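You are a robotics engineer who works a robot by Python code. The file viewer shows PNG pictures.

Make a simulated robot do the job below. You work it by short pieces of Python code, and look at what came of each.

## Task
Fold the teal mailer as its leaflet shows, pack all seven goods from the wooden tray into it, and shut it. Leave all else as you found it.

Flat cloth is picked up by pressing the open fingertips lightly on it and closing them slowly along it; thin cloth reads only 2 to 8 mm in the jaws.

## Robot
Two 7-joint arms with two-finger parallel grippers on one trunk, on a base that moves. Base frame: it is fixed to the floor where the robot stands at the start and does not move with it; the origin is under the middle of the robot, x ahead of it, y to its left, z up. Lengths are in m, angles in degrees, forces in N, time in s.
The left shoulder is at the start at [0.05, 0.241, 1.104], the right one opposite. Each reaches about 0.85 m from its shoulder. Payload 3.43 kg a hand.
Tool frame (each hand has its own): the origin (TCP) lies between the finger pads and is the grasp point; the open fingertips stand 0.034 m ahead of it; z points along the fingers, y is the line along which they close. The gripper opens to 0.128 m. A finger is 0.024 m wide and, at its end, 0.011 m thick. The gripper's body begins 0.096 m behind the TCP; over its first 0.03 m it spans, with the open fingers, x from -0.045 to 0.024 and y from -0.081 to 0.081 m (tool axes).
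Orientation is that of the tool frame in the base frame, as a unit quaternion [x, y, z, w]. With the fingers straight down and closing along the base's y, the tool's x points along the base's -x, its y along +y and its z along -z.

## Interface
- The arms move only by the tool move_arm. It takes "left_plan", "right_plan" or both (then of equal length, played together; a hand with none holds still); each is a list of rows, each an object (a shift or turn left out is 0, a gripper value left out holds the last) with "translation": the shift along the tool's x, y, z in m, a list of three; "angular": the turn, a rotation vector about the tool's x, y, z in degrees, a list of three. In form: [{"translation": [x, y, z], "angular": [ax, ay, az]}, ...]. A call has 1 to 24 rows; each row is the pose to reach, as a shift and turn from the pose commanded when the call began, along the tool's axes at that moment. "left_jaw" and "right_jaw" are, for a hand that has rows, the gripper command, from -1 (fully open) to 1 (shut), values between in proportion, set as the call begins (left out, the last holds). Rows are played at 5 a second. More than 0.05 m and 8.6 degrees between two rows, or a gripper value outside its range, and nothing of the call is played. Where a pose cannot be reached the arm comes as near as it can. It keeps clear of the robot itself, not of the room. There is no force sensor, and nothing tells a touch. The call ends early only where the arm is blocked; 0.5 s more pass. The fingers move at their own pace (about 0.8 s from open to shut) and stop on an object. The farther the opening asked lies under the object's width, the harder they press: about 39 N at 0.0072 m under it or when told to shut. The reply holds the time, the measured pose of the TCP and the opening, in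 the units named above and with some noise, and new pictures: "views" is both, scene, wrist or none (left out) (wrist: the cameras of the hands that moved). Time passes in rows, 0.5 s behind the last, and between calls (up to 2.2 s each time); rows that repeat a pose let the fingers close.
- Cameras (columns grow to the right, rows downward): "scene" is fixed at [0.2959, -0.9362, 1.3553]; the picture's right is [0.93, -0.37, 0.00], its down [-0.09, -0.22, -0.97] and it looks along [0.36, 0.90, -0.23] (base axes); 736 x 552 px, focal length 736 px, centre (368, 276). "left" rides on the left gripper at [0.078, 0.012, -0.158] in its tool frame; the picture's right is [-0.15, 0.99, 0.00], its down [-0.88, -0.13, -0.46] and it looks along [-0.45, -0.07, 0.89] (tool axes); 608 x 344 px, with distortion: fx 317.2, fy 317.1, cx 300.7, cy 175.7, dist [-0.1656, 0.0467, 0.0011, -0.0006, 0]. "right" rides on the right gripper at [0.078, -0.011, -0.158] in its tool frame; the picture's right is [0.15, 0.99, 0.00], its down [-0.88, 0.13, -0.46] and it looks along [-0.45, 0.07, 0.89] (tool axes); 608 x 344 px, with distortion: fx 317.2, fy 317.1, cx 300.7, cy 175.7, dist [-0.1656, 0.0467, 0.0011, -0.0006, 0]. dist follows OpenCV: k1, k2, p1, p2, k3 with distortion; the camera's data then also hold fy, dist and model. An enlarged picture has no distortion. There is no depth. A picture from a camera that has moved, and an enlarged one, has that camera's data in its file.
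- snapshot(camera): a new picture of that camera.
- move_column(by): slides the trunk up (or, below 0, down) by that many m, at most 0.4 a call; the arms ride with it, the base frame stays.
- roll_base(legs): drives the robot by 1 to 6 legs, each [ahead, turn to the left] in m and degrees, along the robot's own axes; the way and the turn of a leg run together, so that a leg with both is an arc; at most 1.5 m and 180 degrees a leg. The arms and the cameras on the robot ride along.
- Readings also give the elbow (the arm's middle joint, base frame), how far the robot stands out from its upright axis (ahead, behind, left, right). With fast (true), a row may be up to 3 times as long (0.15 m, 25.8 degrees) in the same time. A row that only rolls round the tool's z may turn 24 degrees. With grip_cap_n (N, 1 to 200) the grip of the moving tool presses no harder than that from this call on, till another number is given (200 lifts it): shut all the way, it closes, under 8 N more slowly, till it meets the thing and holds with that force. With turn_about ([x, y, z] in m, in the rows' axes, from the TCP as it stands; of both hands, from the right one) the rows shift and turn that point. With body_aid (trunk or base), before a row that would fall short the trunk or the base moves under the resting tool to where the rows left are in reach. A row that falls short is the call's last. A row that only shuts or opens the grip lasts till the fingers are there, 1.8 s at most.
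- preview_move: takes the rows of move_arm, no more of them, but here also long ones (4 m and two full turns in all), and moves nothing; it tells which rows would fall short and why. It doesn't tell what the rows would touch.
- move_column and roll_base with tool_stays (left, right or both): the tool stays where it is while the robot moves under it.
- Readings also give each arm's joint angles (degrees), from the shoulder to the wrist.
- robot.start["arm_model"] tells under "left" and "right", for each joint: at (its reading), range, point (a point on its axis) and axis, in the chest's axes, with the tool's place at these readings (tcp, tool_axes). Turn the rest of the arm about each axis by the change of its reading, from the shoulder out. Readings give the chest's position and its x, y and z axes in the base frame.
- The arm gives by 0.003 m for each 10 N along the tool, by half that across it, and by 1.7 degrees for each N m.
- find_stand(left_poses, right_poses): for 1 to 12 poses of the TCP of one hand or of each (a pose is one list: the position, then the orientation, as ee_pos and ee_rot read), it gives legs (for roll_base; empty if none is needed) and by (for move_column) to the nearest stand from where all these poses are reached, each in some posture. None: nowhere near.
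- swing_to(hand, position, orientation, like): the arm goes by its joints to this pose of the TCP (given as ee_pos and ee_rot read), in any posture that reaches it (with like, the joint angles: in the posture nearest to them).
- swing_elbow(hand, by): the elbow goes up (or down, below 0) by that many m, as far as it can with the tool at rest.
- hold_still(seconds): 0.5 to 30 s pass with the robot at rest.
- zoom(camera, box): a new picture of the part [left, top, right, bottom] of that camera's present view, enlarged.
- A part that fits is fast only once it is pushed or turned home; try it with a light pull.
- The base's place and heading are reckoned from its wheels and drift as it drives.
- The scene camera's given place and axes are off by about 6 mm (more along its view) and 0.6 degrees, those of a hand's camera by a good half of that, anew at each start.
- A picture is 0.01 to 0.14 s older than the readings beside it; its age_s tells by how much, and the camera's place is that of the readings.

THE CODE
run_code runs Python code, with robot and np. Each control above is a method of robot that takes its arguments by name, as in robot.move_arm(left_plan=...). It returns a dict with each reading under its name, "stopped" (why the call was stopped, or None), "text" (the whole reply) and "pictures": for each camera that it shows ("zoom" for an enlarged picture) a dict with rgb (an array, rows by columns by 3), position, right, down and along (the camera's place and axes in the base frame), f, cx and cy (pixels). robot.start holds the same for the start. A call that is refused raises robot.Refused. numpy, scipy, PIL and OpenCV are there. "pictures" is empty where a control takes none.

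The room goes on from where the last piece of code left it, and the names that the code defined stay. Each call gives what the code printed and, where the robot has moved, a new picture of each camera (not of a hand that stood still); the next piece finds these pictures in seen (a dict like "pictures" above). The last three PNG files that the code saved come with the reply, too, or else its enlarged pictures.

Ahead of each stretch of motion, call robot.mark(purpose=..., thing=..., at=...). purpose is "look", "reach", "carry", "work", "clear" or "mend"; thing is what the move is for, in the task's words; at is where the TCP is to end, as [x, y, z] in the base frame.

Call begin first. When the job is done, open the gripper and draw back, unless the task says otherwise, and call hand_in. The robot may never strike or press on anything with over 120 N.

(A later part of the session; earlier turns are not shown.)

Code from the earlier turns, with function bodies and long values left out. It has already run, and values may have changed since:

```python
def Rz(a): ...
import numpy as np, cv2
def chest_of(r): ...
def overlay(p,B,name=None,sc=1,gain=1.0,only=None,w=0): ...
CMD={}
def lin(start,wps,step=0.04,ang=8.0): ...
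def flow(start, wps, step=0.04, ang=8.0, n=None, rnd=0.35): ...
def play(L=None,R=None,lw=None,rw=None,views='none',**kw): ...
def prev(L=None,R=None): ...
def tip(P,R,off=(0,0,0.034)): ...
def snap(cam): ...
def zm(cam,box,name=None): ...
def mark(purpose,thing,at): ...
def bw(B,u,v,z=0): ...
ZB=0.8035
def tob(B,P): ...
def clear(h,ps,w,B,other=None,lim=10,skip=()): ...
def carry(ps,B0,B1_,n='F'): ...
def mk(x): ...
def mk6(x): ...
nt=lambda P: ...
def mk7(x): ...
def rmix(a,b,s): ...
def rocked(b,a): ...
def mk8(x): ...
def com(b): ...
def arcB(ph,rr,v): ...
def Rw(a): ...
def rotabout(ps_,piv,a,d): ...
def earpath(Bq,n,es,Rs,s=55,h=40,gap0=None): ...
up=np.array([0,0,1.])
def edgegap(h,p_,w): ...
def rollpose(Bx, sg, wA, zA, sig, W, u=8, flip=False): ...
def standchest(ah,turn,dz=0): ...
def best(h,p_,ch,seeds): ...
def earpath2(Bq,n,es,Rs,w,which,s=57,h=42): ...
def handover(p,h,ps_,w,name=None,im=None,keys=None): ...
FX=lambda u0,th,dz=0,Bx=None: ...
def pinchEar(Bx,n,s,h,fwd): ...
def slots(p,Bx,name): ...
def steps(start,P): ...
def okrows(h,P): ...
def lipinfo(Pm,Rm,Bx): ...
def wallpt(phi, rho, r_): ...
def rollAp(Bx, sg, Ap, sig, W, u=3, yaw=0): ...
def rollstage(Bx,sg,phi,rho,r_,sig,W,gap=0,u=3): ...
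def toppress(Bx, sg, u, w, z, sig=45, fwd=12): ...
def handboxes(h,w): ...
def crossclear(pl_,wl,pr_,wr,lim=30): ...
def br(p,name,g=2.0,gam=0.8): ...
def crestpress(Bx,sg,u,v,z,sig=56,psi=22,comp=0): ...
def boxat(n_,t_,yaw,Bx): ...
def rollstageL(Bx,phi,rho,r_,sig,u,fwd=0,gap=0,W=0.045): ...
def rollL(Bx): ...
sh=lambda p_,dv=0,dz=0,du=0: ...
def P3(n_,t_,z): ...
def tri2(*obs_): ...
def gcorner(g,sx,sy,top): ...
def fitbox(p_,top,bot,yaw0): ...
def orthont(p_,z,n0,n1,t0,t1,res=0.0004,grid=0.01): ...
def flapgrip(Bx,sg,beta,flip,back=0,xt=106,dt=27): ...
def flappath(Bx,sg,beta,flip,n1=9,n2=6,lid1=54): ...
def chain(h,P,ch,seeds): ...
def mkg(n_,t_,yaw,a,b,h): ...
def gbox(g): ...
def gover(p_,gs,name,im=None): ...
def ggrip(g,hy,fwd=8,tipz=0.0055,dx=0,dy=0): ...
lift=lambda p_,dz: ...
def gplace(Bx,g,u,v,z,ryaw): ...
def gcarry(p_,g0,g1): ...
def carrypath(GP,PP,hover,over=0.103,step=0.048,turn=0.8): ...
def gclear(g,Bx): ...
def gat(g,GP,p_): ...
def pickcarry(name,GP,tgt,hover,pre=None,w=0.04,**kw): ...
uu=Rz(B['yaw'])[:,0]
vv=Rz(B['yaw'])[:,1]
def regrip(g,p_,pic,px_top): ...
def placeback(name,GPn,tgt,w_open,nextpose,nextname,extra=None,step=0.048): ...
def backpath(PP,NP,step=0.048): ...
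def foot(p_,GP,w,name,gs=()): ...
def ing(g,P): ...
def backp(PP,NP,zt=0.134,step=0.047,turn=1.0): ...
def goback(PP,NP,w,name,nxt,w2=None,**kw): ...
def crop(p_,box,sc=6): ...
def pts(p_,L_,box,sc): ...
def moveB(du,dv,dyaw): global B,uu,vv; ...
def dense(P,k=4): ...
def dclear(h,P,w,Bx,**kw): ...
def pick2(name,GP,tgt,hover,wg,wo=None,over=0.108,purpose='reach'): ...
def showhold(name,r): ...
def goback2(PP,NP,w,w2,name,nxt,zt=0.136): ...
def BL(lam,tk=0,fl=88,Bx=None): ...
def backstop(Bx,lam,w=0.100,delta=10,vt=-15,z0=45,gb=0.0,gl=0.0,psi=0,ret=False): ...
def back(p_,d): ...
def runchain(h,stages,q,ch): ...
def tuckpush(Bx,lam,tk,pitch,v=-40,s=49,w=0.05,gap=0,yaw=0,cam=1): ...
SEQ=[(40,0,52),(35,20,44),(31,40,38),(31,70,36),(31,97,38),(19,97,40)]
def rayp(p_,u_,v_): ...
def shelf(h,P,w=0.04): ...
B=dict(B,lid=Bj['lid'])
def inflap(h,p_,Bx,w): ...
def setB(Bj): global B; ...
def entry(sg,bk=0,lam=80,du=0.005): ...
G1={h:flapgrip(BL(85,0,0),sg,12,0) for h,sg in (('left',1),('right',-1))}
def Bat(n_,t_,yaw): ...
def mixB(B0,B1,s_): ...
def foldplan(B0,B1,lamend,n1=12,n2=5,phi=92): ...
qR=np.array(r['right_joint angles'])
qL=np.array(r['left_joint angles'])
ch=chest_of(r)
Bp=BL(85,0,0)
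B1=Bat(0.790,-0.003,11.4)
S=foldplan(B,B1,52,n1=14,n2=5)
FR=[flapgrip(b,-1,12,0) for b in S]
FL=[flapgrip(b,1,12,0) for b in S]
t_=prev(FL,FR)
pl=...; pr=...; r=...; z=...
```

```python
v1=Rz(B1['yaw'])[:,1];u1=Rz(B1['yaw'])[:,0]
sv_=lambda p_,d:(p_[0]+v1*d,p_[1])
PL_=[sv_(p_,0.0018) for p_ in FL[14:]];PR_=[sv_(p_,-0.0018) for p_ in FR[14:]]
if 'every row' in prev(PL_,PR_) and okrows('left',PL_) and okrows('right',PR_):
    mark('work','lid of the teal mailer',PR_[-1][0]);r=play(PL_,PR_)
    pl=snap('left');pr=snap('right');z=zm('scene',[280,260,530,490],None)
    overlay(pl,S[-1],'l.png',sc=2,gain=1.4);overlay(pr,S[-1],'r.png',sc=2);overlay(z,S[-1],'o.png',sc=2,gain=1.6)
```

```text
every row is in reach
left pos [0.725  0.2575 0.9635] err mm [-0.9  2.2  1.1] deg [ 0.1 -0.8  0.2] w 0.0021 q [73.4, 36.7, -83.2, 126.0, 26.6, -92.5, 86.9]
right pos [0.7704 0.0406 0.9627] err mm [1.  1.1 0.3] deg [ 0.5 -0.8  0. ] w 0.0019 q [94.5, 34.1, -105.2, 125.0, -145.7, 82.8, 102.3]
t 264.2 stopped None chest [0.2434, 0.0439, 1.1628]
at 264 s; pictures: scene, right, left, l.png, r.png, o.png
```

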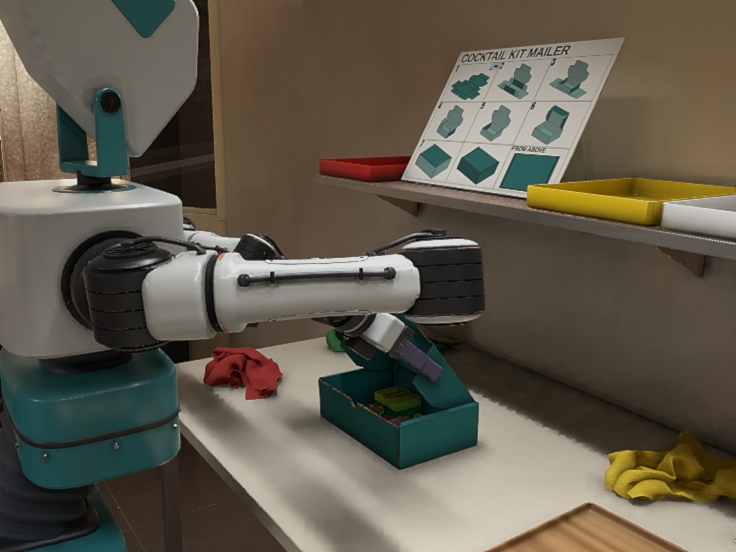

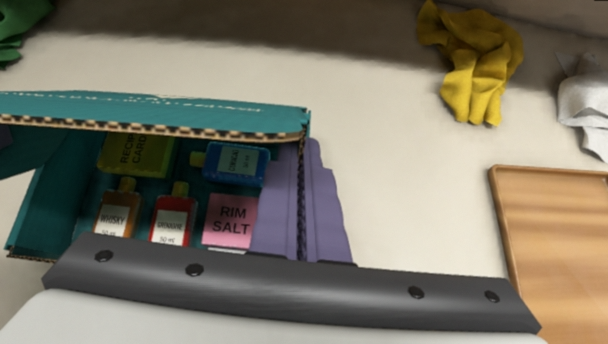

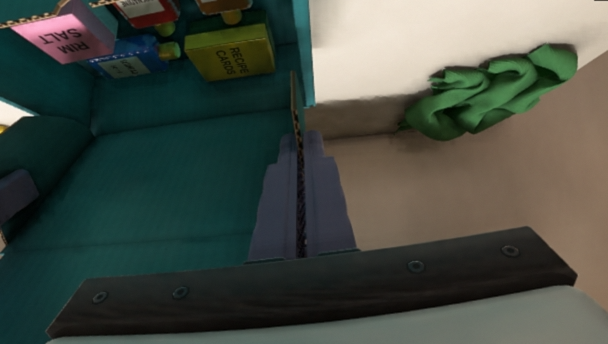

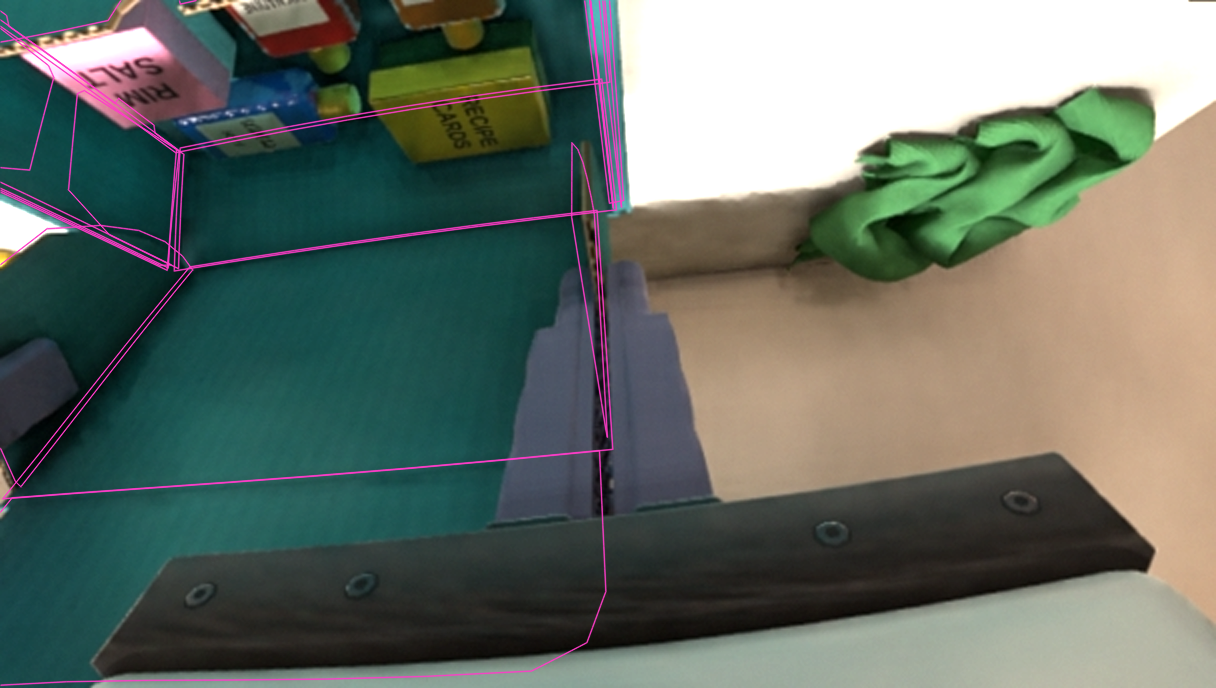

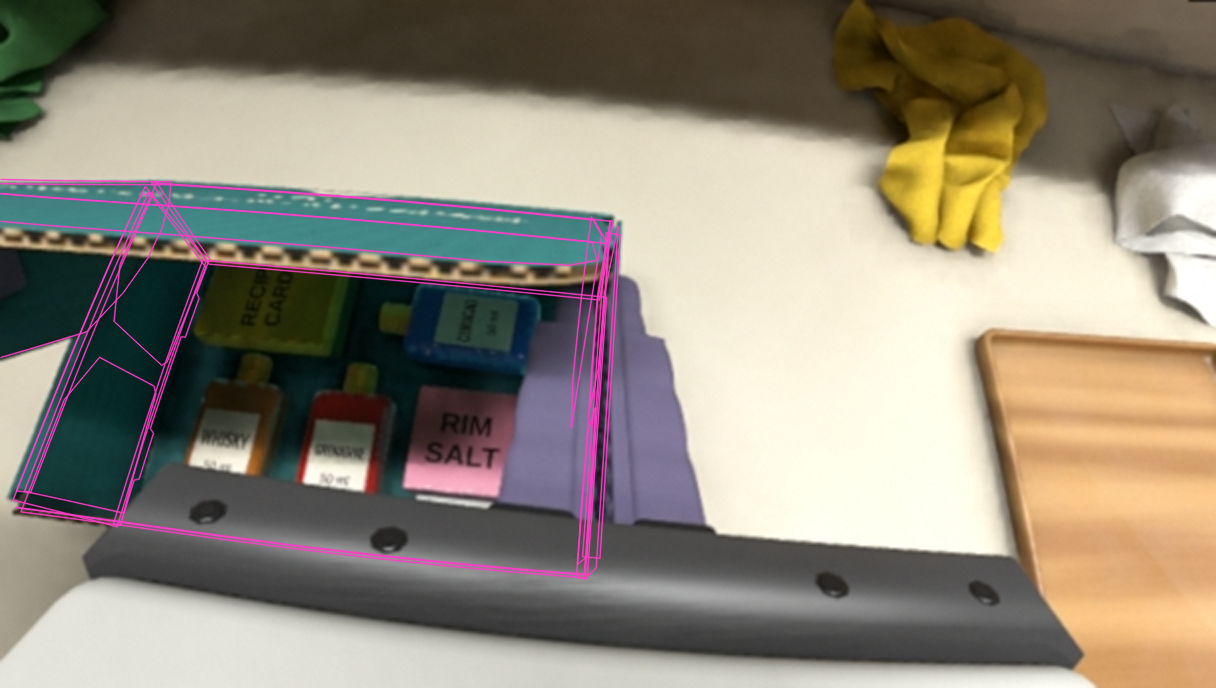

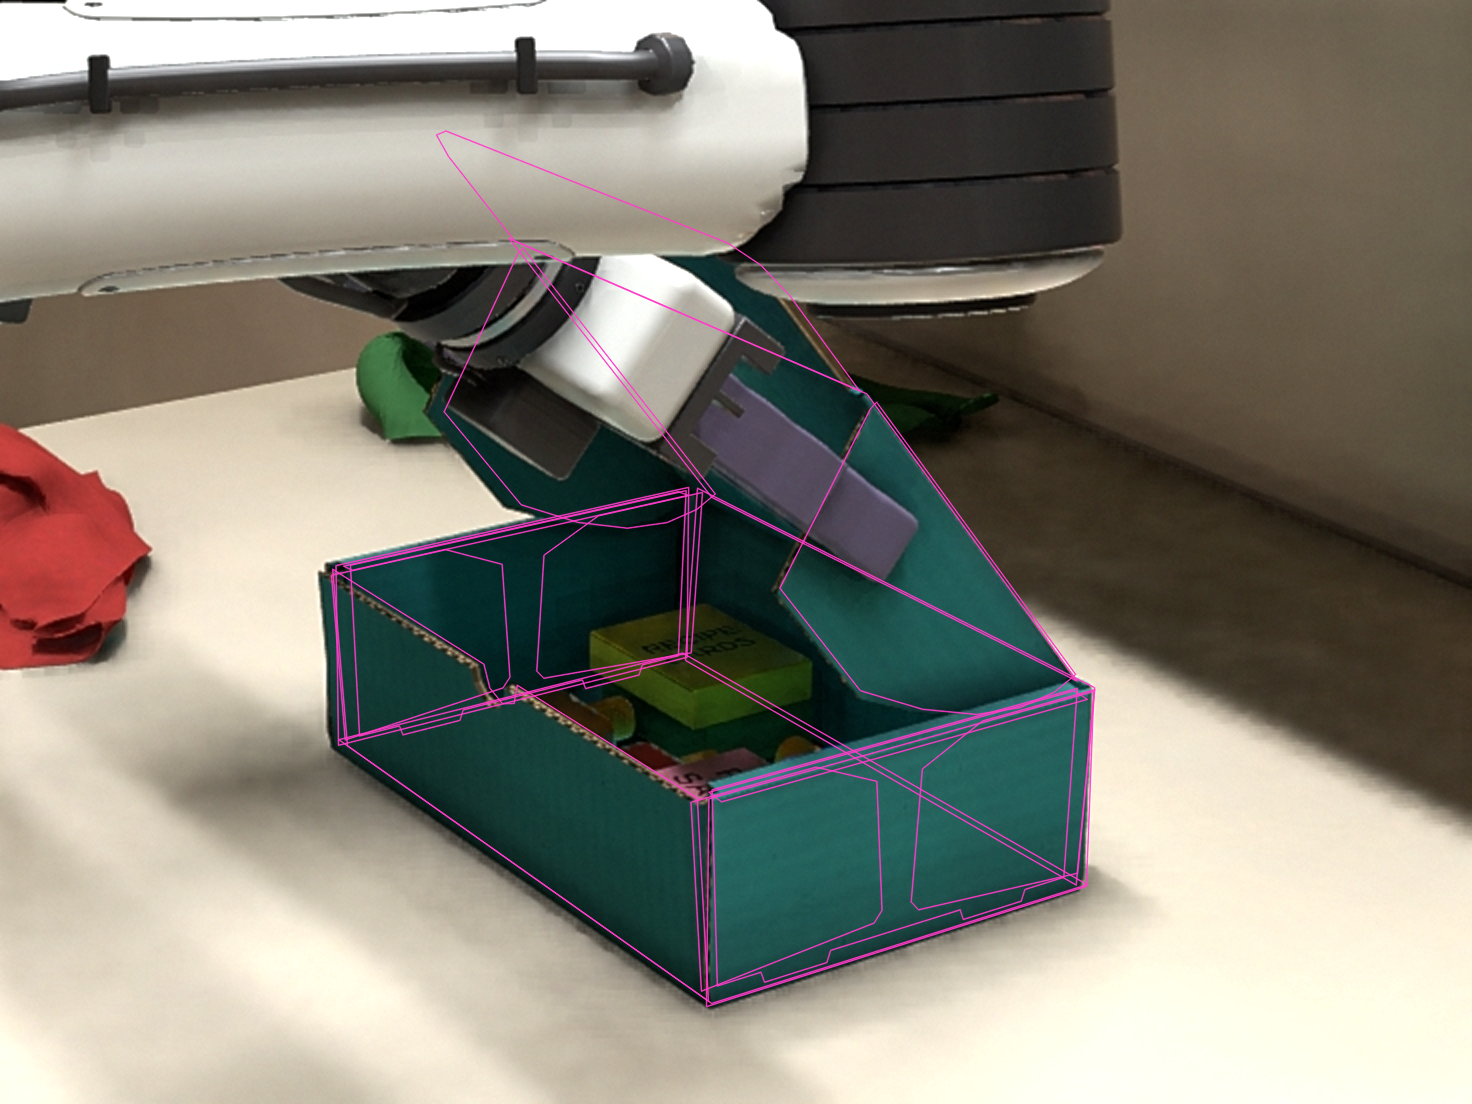

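```python
setB(dict(B1,yaw=B1['yaw']+0.4,lid=42));B=dict(B,flL=90,flR=88)
v1=vv;u1=uu
r0=CMD['right'];l0=CMD['left']
o1=back(r0,0.042);o2=(o1[0]-vv*0.045+uu*0.004,rmix(o1[1],backstop(B,40)[1],0.04))
PA_R=[back(r0,0.001),back(r0,0.012),back(r0,0.036),(o1[0]-vv*0.015,o1[1]),o2]
LB=lambda l_:carry(l0,dict(B1,lid=42),dict(B1,lid=94-l_),'lid')
PA_L=[l0,l0,LB(50),LB(45),LB(40)]
bs=backstop(B,40,gb=2.5,gl=4);pre=(bs[0]-vv*0.14,bs[1])
mid=(bw(B,20,-215,150),rmix(o2[1],bs[1],0.55))
PB=flow(o2,[mid,pre],step=0.045)
B40=BL(40,0,88)
print(len(PB),dclear('right',[r0]+PA_R,0.018,BL(48,0,88),lim=12),dclear('right',[o2]+PB,0.1,B40,lim=30),shelf('right',PB+[bs],0.1))
print(dclear('right',[pre,bs],0.1,B40,lim=10),min([crossclear(PA_L[-1],0.003,p_,0.1,100) or [(99,)] for p_ in PB+[bs]])[0])
print([np.round(nt(back(p_,0.236)[0]),2).tolist() for p_ in PB])
prev(PA_L,PA_R);prev(None,PA_R+PB+[bs]+[backstop(B,l_) for l_ in (20,0)])
```

```text
11 [(3.8, 'tip-', 'flR'), (4.6, 'tip-', 'flR'), (5.1, 'tip-', 'flR')] [(-10.0, 'fin-', 'tuck'), (-9.9, 'fin-', 'tuck'), (-9.7, 'fin-', 'tuck')] 111.3
[(0.5, 'fin+', 'B'), (0.7, 'fin+', 'eBR'), (0.9, 'fin+', 'eBR')] (99,)
[[0.57, -0.21, 1.14], [0.6, -0.25, 1.13], [0.62, -0.29, 1.12], [0.65, -0.32, 1.11], [0.68, -0.35, 1.1], [0.7, -0.38, 1.08], [0.74, -0.4, 1.05], [0.76, -0.41, 1.03], [0.8, -0.42, 1.0], [0.83, -0.42, 0.97], [0.86, -0.42, 0.94]]
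every row is in reach
right hand would fall short: row 16, 17 (row 16: the arm is stretched; short by 0.008 m and 4.0 degrees; another posture of the arm reaches the last pose; with body_aid the robot looks for a place from which the rows are in reach)
at 264 s; pictures: scene
```

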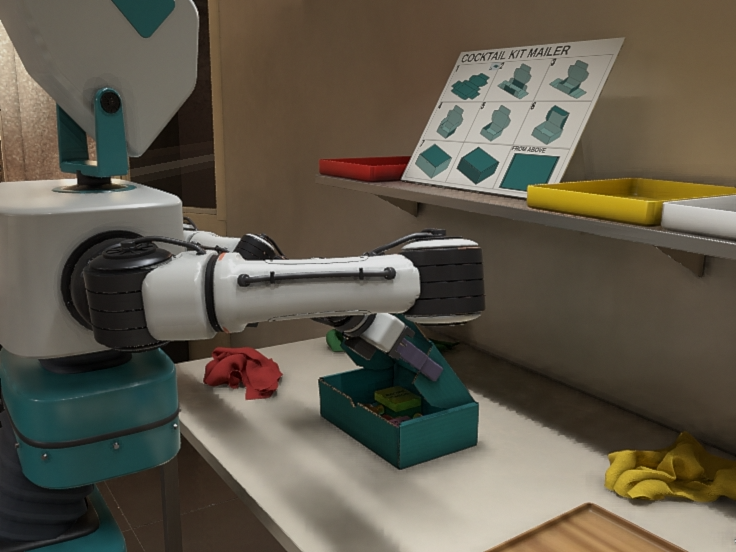

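```python
BSK=dict(delta=17,z0=38,vt=-15)
def bstop(lam,gb=0,gl=0,**kw): return backstop(B,lam,gb=gb,gl=gl,**dict(BSK,**kw))
bs=bstop(40,2.5,4)
def offs(p_,du,dv,dz,psi=0):
    t0=p_[0]+p_[1][:,2]*0.034;return tip(t0+(uu*du+vv*dv+up*dz)/1e3,Rz(psi)@p_[1])
o2=(o1[0]-vv*0.060+uu*0.004,rmix(o1[1],bs[1],0.06))
PA_R=[back(r0,0.001),back(r0,0.012),back(r0,0.036),(o1[0]-vv*0.020,o1[1]),o2]
m2=offs(bs,4,-118,48,-20);m3=offs(bs,5,-55,24,-5)
m1=(bw(B,0,-205,160),rmix(o2[1],m2[1],0.5))
PB=flow(o2,[m1,m2,m3,bs],step=0.04)
print(len(PB),dclear('right',[r0]+PA_R,0.018,BL(48,0,88),lim=12),shelf('right',PB,0.1))
for p_ in PB: print(tob(B,p_[0]).round(0),clear('right',p_,0.1,B40,lim=30)[:2],np.round(nt(back(p_,0.236)[0]),2).tolist())
print(dclear('right',[o2]+PB,0.1,B40,lim=30),clear('right',o2,0.1,B40,lim=30))
prev(None,PA_R[::2]+PB+[bstop(l_) for l_ in (20,0)])
```

```text
11 [(3.6, 'tip-', 'flR'), (3.6, 'tip-', 'flR'), (5.0, 'tip-', 'flR')] 107.9
[ -42. -178.  179.] [(0.3, 'tip-', 'flR'), (0.7, 'tip-', 'lid')] [0.58, -0.23, 1.14]
[ -28. -188.  173.] [(6.9, 'tip-', 'lid'), (7.0, 'tip-', 'flR')] [0.6, -0.27, 1.13]
[ -13. -196.  166.] [(15.6, 'tip-', 'flR'), (15.6, 'tip-', 'lid')] [0.63, -0.31, 1.12]
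[   2. -197.  160.] [(21.1, 'tip-', 'flR'), (21.1, 'tip-', 'lid')] [0.66, -0.34, 1.1]
[  18. -189.  155.] [(25.1, 'tip-', 'flR'), (25.1, 'tip-', 'lid')] [0.69, -0.35, 1.08]
[  34. -175.  151.] [] [0.72, -0.36, 1.06]
[  50. -160.  146.] [] [0.75, -0.36, 1.04]
[  64. -138.  138.] [(8.7, 'tip+', 'oR'), (10.0, 'tip+', 'B')] [0.79, -0.36, 1.01]
[  70. -106.  126.] [(1.1, 'tip+', 'B'), (1.1, 'tip+', 'lid')] [0.82, -0.33, 1.0]
[ 72. -70. 110.] [(-1.5, 'fin+', 'lid'), (-1.4, 'fin+', 'B')] [0.85, -0.3, 0.98]
[ 70. -33.  94.] [(-0.5, 'fin+', 'eBR'), (-0.4, 'fin+', 'B')] [0.86, -0.26, 0.97]
[(-4.4, 'fin-', 'tuck'), (-3.2, 'tip-', 'lid'), (-2.1, 'fin-', 'tuck')] [(-4.4, 'fin-', 'tuck'), (-2.0, 'tip-', 'lid'), (-0.7, 'tip-', 'tuck'), (4.4, 'tip-', 'flR'), (30.0, 'fin-', 'lid')]
every row is in reach
at 264 s; pictures: scene
```

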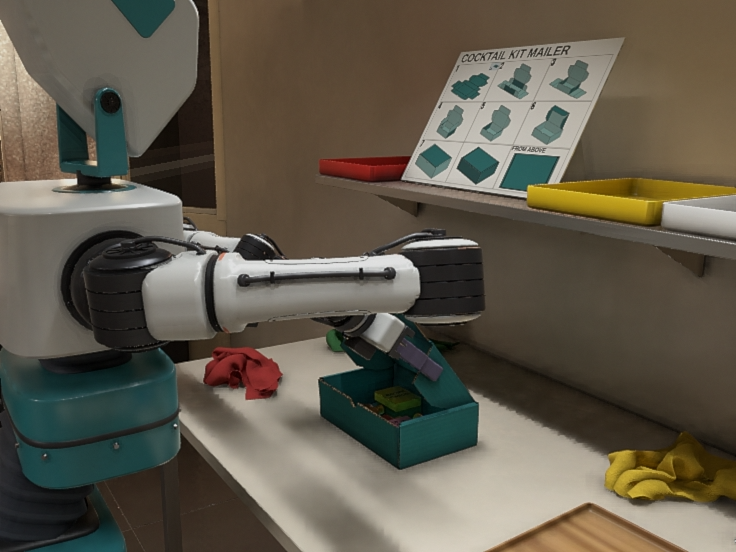

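```python
bs=bstop(40,3,4)
o2=(o1[0]-vv*0.075+uu*0.008,rmix(o1[1],bs[1],0.10))
PA_R=[back(r0,0.001),back(r0,0.012),back(r0,0.036),(o1[0]-vv*0.028,rmix(o1[1],bs[1],0.03)),o2]
m2=offs(bs,17,-118,46,-13);m3=offs(bs,10,-45,18,-1)
m1=(bw(B,8,-215,160),rmix(o2[1],m2[1],0.5))
PB=flow(o2,[m1,m2,m3],step=0.04)
LL=[LB(l_) for l_ in np.interp(np.arange(len(PB)),[0,1,5],[52,52,40])]
cA=dclear('right',[r0]+PA_R,0.018,BL(52,0,88),lim=12);cB=dclear('right',[o2]+PB,0.1,B40,lim=30);cB2=dclear('right',[o2]+PB[:4],0.1,BL(52,0,88),lim=30)
print(len(PB),cA,cB,cB2,okrows('right',PA_R+PB))
if cB[0][0]>4 and cA[0][0]>2 and okrows('right',PA_R+PB) and 'every row' in prev([l0]*5+LL+[LL[-1]],PA_R+PB+[bs]):
    mark('clear','right side flap of the lid',o2[0]);r=play(None,PA_R,rw=0.018)
    print(r['stopped'])
    pl=snap('left');z=zm('scene',[280,260,530,490],None)
    overlay(pl,BL(52,0,88),'l.png',sc=2,gain=1.4);overlay(z,BL(52,0,88),'o.png',sc=2,gain=1.6)
```

```text
10 [(5.0, 'tip-', 'flR'), (6.0, 'tip+', 'flR'), (6.0, 'tip+', 'flR')] [(8.3, 'fin+', 'B'), (8.4, 'fin+', 'B'), (8.4, 'fin+', 'lid')] [(12.7, 'tip-', 'flR'), (12.8, 'tip-', 'flR'), (13.1, 'tip-', 'flR')] True
every row is in reach
left pos [0.725  0.2552 0.9649] err mm [-0.9 -0.1  2.5] deg [ 0.2 -0.5 -0. ] w 0.0021 q [73.6, 36.5, -83.0, 125.8, 27.2, -92.5, 86.6]
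right pos [ 0.7627 -0.0362  0.9878] err mm [ 1.8  2.1 -1.6] deg [ 0.1 -0.   0.4] w 0.0179 q [98.2, 58.1, -103.1, 134.5, -138.8, 66.9, 87.7]
t 266.1 stopped None chest [0.2432, 0.0439, 1.1616]
None
at 266 s; pictures: scene, right, l.png, o.png
```

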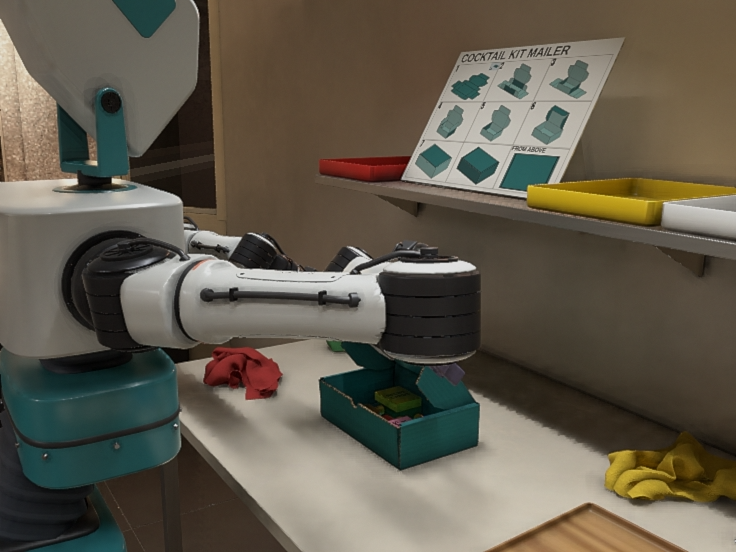

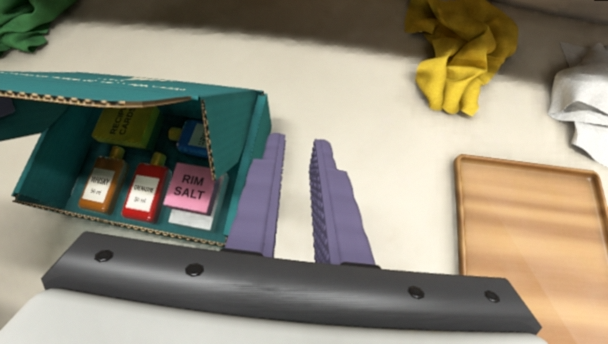

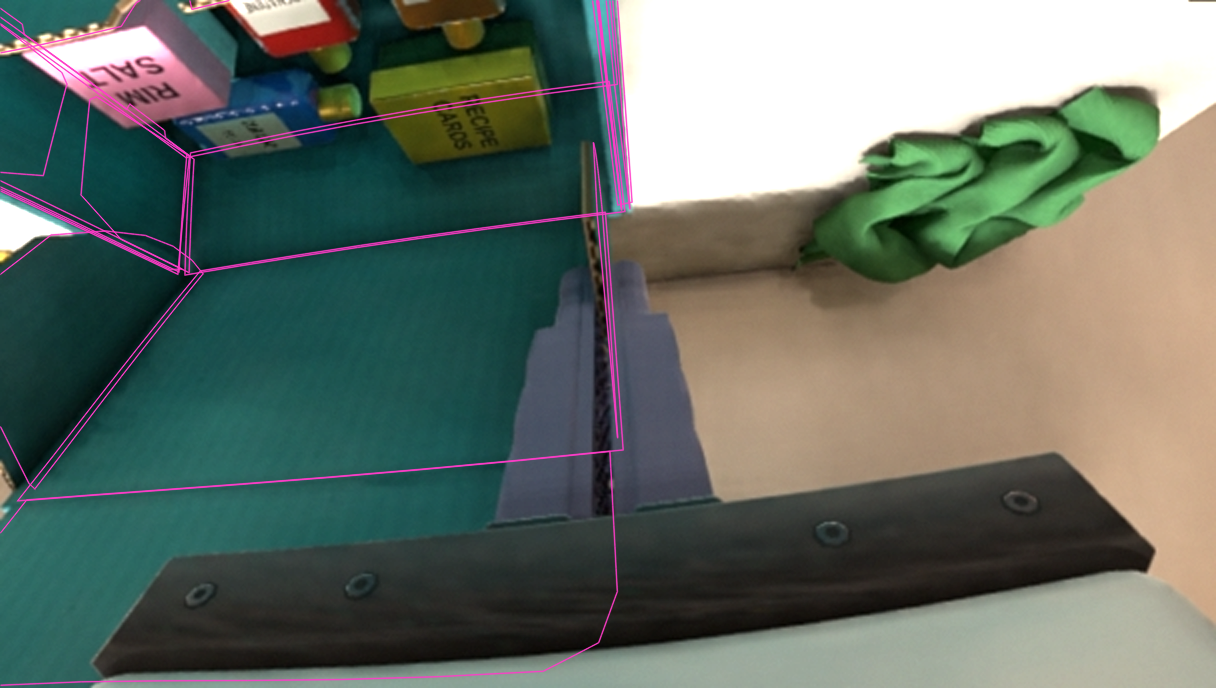

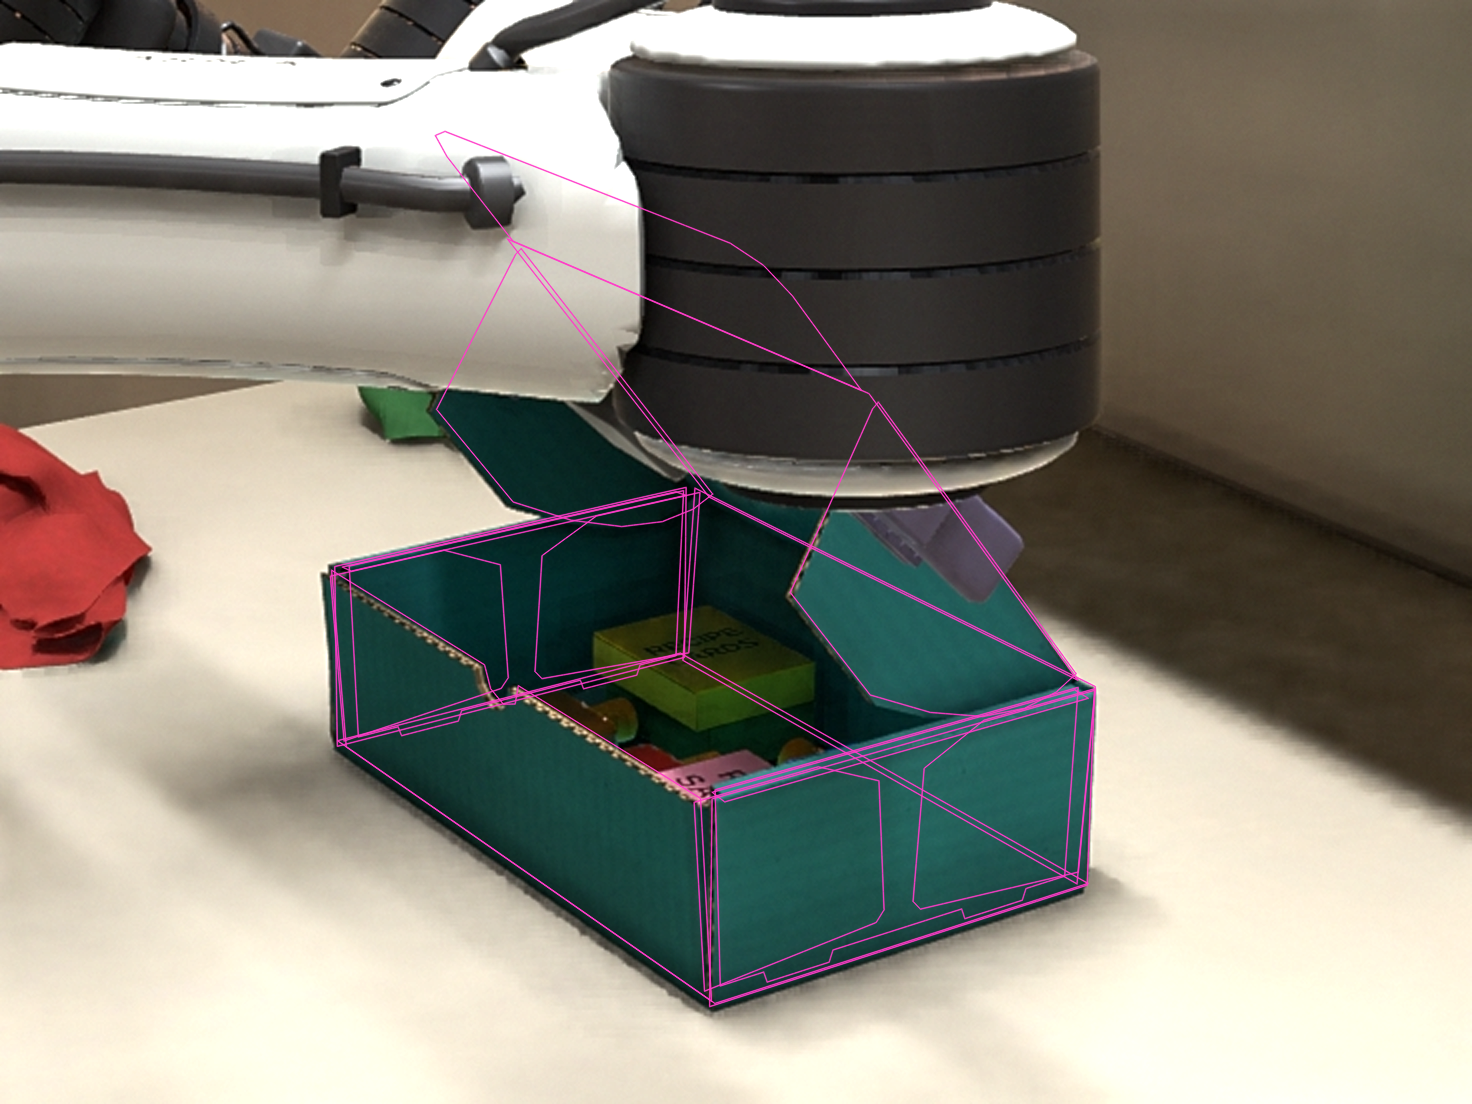

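```python
if 'every row' in prev(LL,PB):
    mark('reach','back wall and lid of the teal mailer',PB[-1][0]);r=play(LL,PB,rw=0.1)
    pl=snap('left');pr=snap('right');z=zm('scene',[280,260,530,490],None)
    overlay(pl,B40,'l.png',sc=2,gain=1.4);overlay(pr,B40,'r.png',sc=2,gain=1.4);overlay(z,B40,'o.png',sc=2,gain=1.6)
```

```text
every row is in reach
left pos [0.7085 0.2532 0.9395] err mm [-1.7  1.1  2.3] deg [ 0.3 -0.5  0.1] w 0.0021 q [66.6, 37.2, -92.5, 130.1, 2.5, -93.4, 94.0]
right pos [0.87   0.0947 0.9162] err mm [0.6 1.9 0.3] deg [ 0.2 -0.1  0.2] w 0.1006 q [70.2, 17.3, -78.2, 24.8, -27.9, 78.8, -43.5]
t 268.7 stopped None chest [0.2431, 0.0434, 1.1616]
at 269 s; pictures: scene, right, left, l.png, r.png, o.png
```

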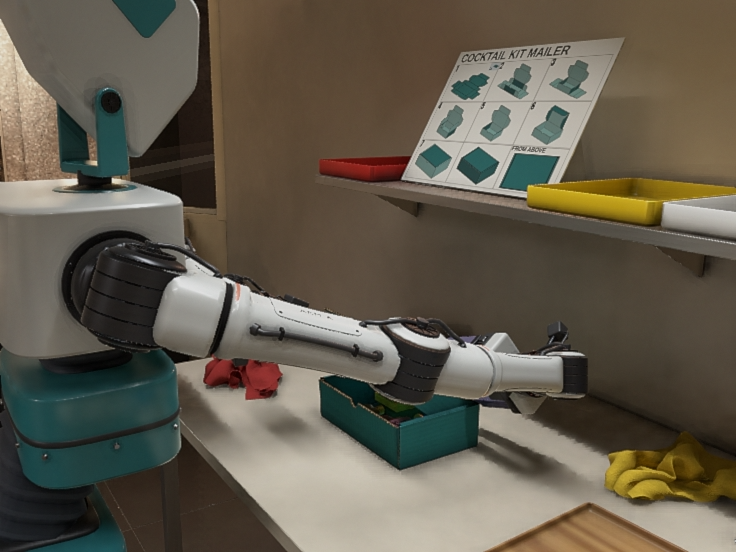

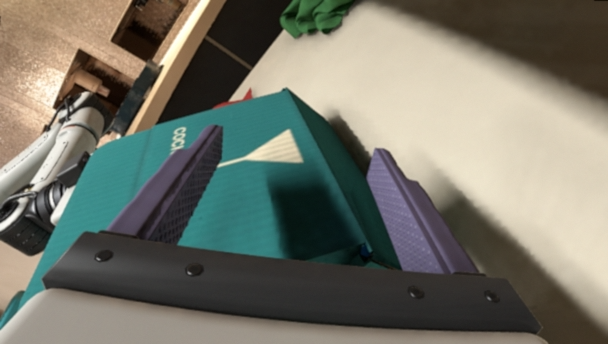

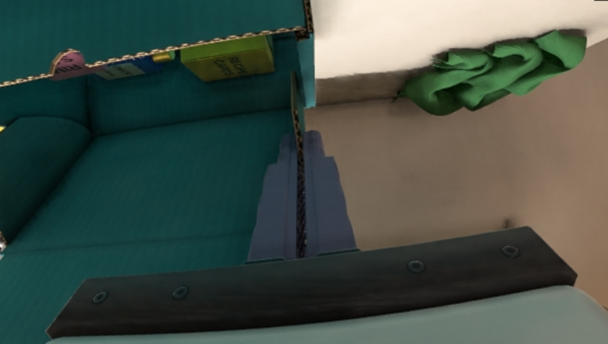

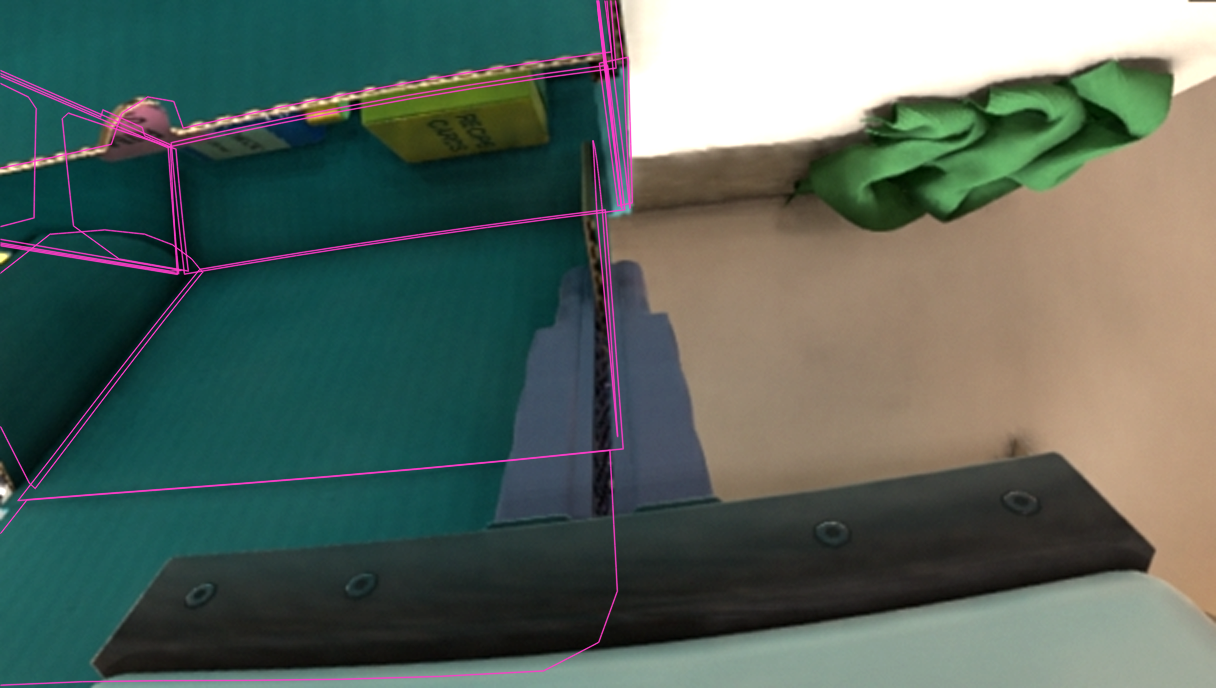

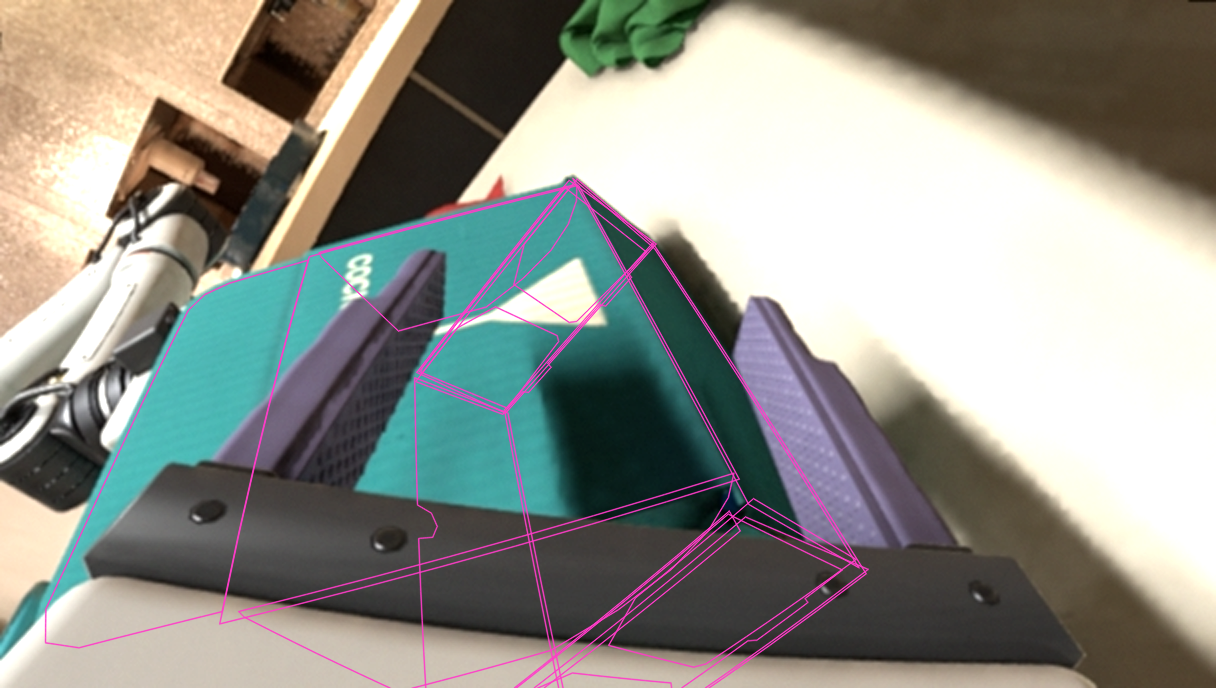

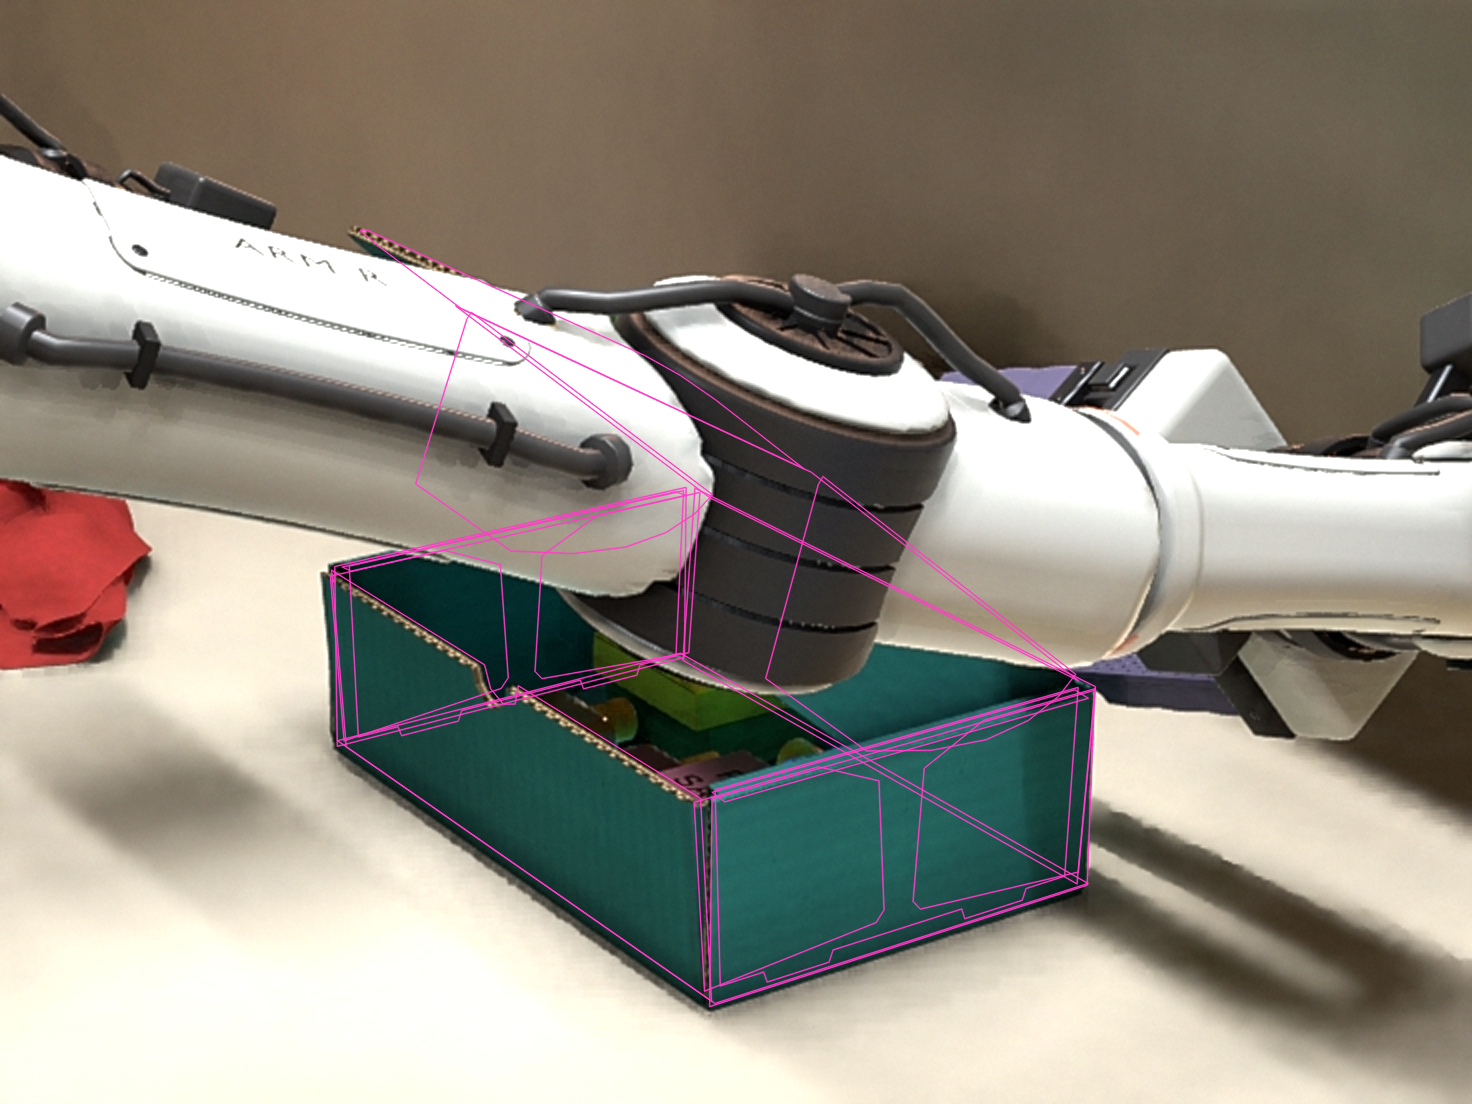

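```python
l0=CMD['left']
TK=dict(yaw=-30,v=-35,w=0.05)
SEQ=[(40,0,46,6),(39,7,44,0),(36.5,16,42,0),(34,27,39,0),(32,41,37,0),(31,56,36,0),(31,71,36,0),(30.5,86,37,0),(30,98,38,0),(24.5,98,39,0),(19,97,40,0)]
TP_=[tuckpush(B,l_,t2,pt_,gap=g_,**TK) for l_,t2,pt_,g_ in SEQ]
q1=back(l0,0.042)
PC=[back(l0,0.001),back(l0,0.012),back(l0,0.036),(back(l0,0.044)[0]+vv*0.022,rmix(l0[1],TP_[0][1],0.06))]
e1=tuckpush(B,40,0,44,gap=20,**dict(TK,v=140));e2=tuckpush(B,40,0,46,gap=16,**dict(TK,v=40))
em=(0.5*(PC[-1][0]+e1[0])+vv*0.022,rmix(PC[-1][1],e1[1],0.5))
PD=flow(PC[-1],[em,e1,e2,TP_[0]],step=0.045)
print(len(PD),okrows('left',PC+PD),dclear('left',[l0]+PC,0.016,BL(40,0,89),lim=10))
for p_ in PD: print(tob(B,p_[0]).round(0),clear('left',p_,0.05,B40,lim=25)[:2],np.round(nt(back(p_,0.236)[0]),2).tolist())
print(dclear('left',[PC[-1]]+PD,0.05,B40,lim=25))
bs=bstop(40,1.5,2)
print(min([crossclear(p_,0.05,bstop(l_[0],0,2),0.1,100) or [(99,)] for p_,l_ in zip(TP_,SEQ)])[0])
prev(PC+PD,[bs]*len(PC+PD))
prev(PC[2:]+PD[::2]+TP_,[bs]*len(PC[2:]+PD[::2])+[bstop(l_[0],0,2) for l_ in SEQ])
```

```text
17 True [(4.4, 'tip-', 'flL'), (5.4, 'tip-', 'flL'), (5.4, 'tip-', 'flL')]
[-83. 138. 160.] [(15.1, 'tip-', 'flL'), (24.5, 'tip-', 'lid')] [0.5, 0.15, 1.07]
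[-83. 143. 165.] [(19.2, 'tip-', 'flL')] [0.5, 0.16, 1.08]
[-84. 148. 170.] [(23.9, 'tip-', 'flL')] [0.5, 0.18, 1.08]
[-85. 154. 175.] [] [0.5, 0.19, 1.09]
[-85. 159. 180.] [] [0.5, 0.21, 1.1]
[-86. 163. 185.] [] [0.51, 0.22, 1.11]
[-86. 165. 191.] [] [0.51, 0.23, 1.12]
[-87. 166. 196.] [] [0.52, 0.24, 1.13]
[-88. 166. 201.] [] [0.52, 0.24, 1.14]
[-88. 165. 206.] [] [0.53, 0.24, 1.15]
[-89. 164. 211.] [] [0.54, 0.24, 1.16]
[-90. 161. 217.] [] [0.54, 0.24, 1.17]
[-90. 153. 222.] [] [0.55, 0.23, 1.19]
[-92. 116. 224.] [(17.8, 'tip+', 'tuck'), (23.6, 'tip-', 'tuck')] [0.55, 0.2, 1.19]
[-93.  73. 223.] [(15.9, 'tip+', 'tuck'), (16.7, 'tip-', 'tuck')] [0.55, 0.15, 1.2]
[-96.  29. 220.] [(11.5, 'tip+', 'tuck'), (20.8, 'tip-', 'tuck')] [0.55, 0.11, 1.19]
[-99. -14. 216.] [(5.7, 'tip+', 'tuck'), (19.5, 'fin+', 'tuck')] [0.55, 0.06, 1.19]
[(5.7, 'tip+', 'tuck'), (7.1, 'tip+', 'tuck'), (8.7, 'tip+', 'tuck')]
(72.8, 'ltip+', 'rfin-')
left hand would fall short: row 7, 8, 9, 10, 11, 12, 13, 14, 15, 16 (row 7: joint 4 at its end (1 is at the shoulder); short by 0.009 m and 8.0 degrees; another posture of the arm reaches the last pose; with body_aid the robot looks for a place from which the rows are in reach)
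left hand would fall short: row 4, 5, 6, 7, 8 (row 4: joint 4 at its end (1 is at the shoulder); short by 0.008 m and 8.0 degrees; another posture of the arm reaches the last pose; with body_aid the robot looks for a place from which the rows are in reach)
at 269 s; pictures: scene
```

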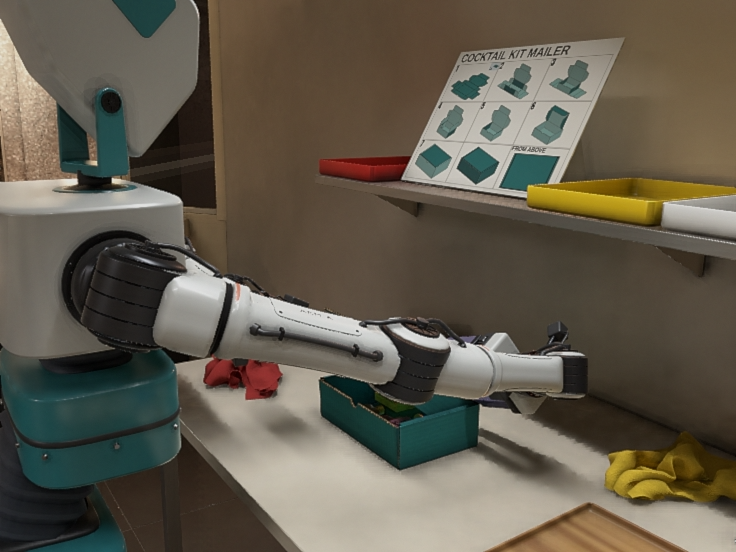

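```python
PC=[back(l0,0.001),back(l0,0.012),back(l0,0.036),(back(l0,0.041)[0]+vv*0.030,rmix(l0[1],TP_[0][1],0.06))]
e1=tuckpush(B,40,0,48,gap=20,**dict(TK,v=125));e2=tuckpush(B,40,0,47,gap=16,**dict(TK,v=40))
em=(bw(B,-48,178,170),rmix(PC[-1][1],e1[1],0.33));e0=(bw(B,-62,185,210),rmix(PC[-1][1],e1[1],0.8))
PD=flow(PC[-1],[em,e0,e1,e2,TP_[0]],step=0.048,ang=8.4)
print(len(PD),okrows('left',PC+PD),dclear('left',[l0]+PC,0.016,BL(40,0,89),lim=10))
for p_ in PD: print(tob(B,p_[0]).round(0),clear('left',p_,0.05,B40,lim=25)[:2],np.round(nt(back(p_,0.236)[0]),2).tolist())
print(dclear('left',[PC[-1]]+PD[:-2],0.05,B40,lim=25))
prev(PC+PD,[bs]*len(PC+PD))
```

```text
16 True [(3.2, 'tip-', 'flL'), (4.7, 'tip-', 'flL'), (5.4, 'tip-', 'flL')]
[-72. 149. 157.] [(5.3, 'tip-', 'flL'), (21.6, 'tip-', 'lid')] [0.51, 0.16, 1.07]
[-65. 158. 161.] [(5.8, 'tip-', 'flL'), (21.3, 'tip-', 'lid')] [0.52, 0.18, 1.08]
[-57. 167. 165.] [(12.6, 'tip-', 'flL'), (23.4, 'tip-', 'lid')] [0.53, 0.2, 1.08]
[-53. 173. 170.] [(19.4, 'tip-', 'flL')] [0.54, 0.22, 1.09]
[-51. 177. 175.] [(24.9, 'tip-', 'flL')] [0.54, 0.23, 1.1]
[-52. 180. 182.] [] [0.55, 0.24, 1.11]
[-54. 181. 188.] [] [0.55, 0.25, 1.12]
[-57. 182. 195.] [] [0.56, 0.25, 1.14]
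[-59. 183. 201.] [] [0.56, 0.26, 1.15]
[-63. 181. 208.] [] [0.57, 0.26, 1.16]
[-70. 174. 215.] [] [0.57, 0.25, 1.18]
[-80. 160. 221.] [] [0.56, 0.24, 1.19]
[-90. 127. 227.] [(18.9, 'tip+', 'tuck')] [0.56, 0.2, 1.2]
[-92.  80. 225.] [(16.0, 'tip-', 'tuck'), (16.4, 'tip+', 'tuck')] [0.56, 0.16, 1.2]
[-95.  33. 221.] [(12.0, 'tip+', 'tuck'), (20.1, 'tip-', 'tuck')] [0.55, 0.11, 1.2]
[-99. -14. 216.] [(5.7, 'tip+', 'tuck'), (19.5, 'fin+', 'tuck')] [0.55, 0.06, 1.19]
[(4.5, 'tip-', 'flL'), (4.8, 'tip-', 'flL'), (4.8, 'tip-', 'flL')]
every row is in reach
at 269 s; pictures: scene
```

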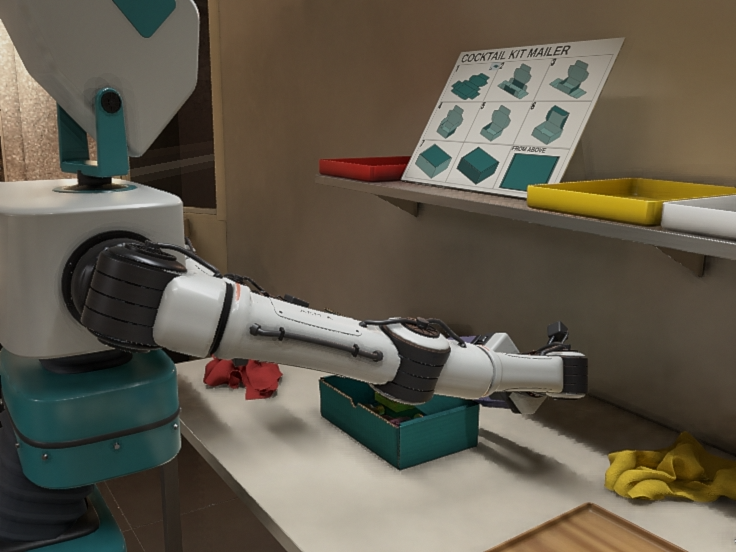

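```python
P=[offs(bs,4,-18,7),bs]
if 'every row' in prev(None,P) and okrows('right',P):
    mark('reach','back wall and lid of the teal mailer',bs[0]);r=play(None,P)
    pr=snap('right');overlay(pr,B40,'r.png',sc=2,gain=1.4)
    z=zm('right',[170,90,470,290],None);br(z,'o.png',1.4)
```

```text
every row is in reach
left pos [0.7084 0.2531 0.9394] err mm [-1.8  1.   2.2] deg [ 0.2 -0.7 -0.1] w 0.0021 q [66.6, 37.1, -92.5, 130.1, 2.4, -93.5, 94.0]
right pos [0.8502 0.1364 0.8972] err mm [ 1.2  2.  -0.6] deg [ 0.3  0.  -0. ] w 0.1006 q [67.7, 15.6, -78.1, 29.8, -28.8, 72.8, -43.8]
t 269.8 stopped None chest [0.2431, 0.0436, 1.1616]
at 270 s; pictures: scene, right, r.png, o.png
```

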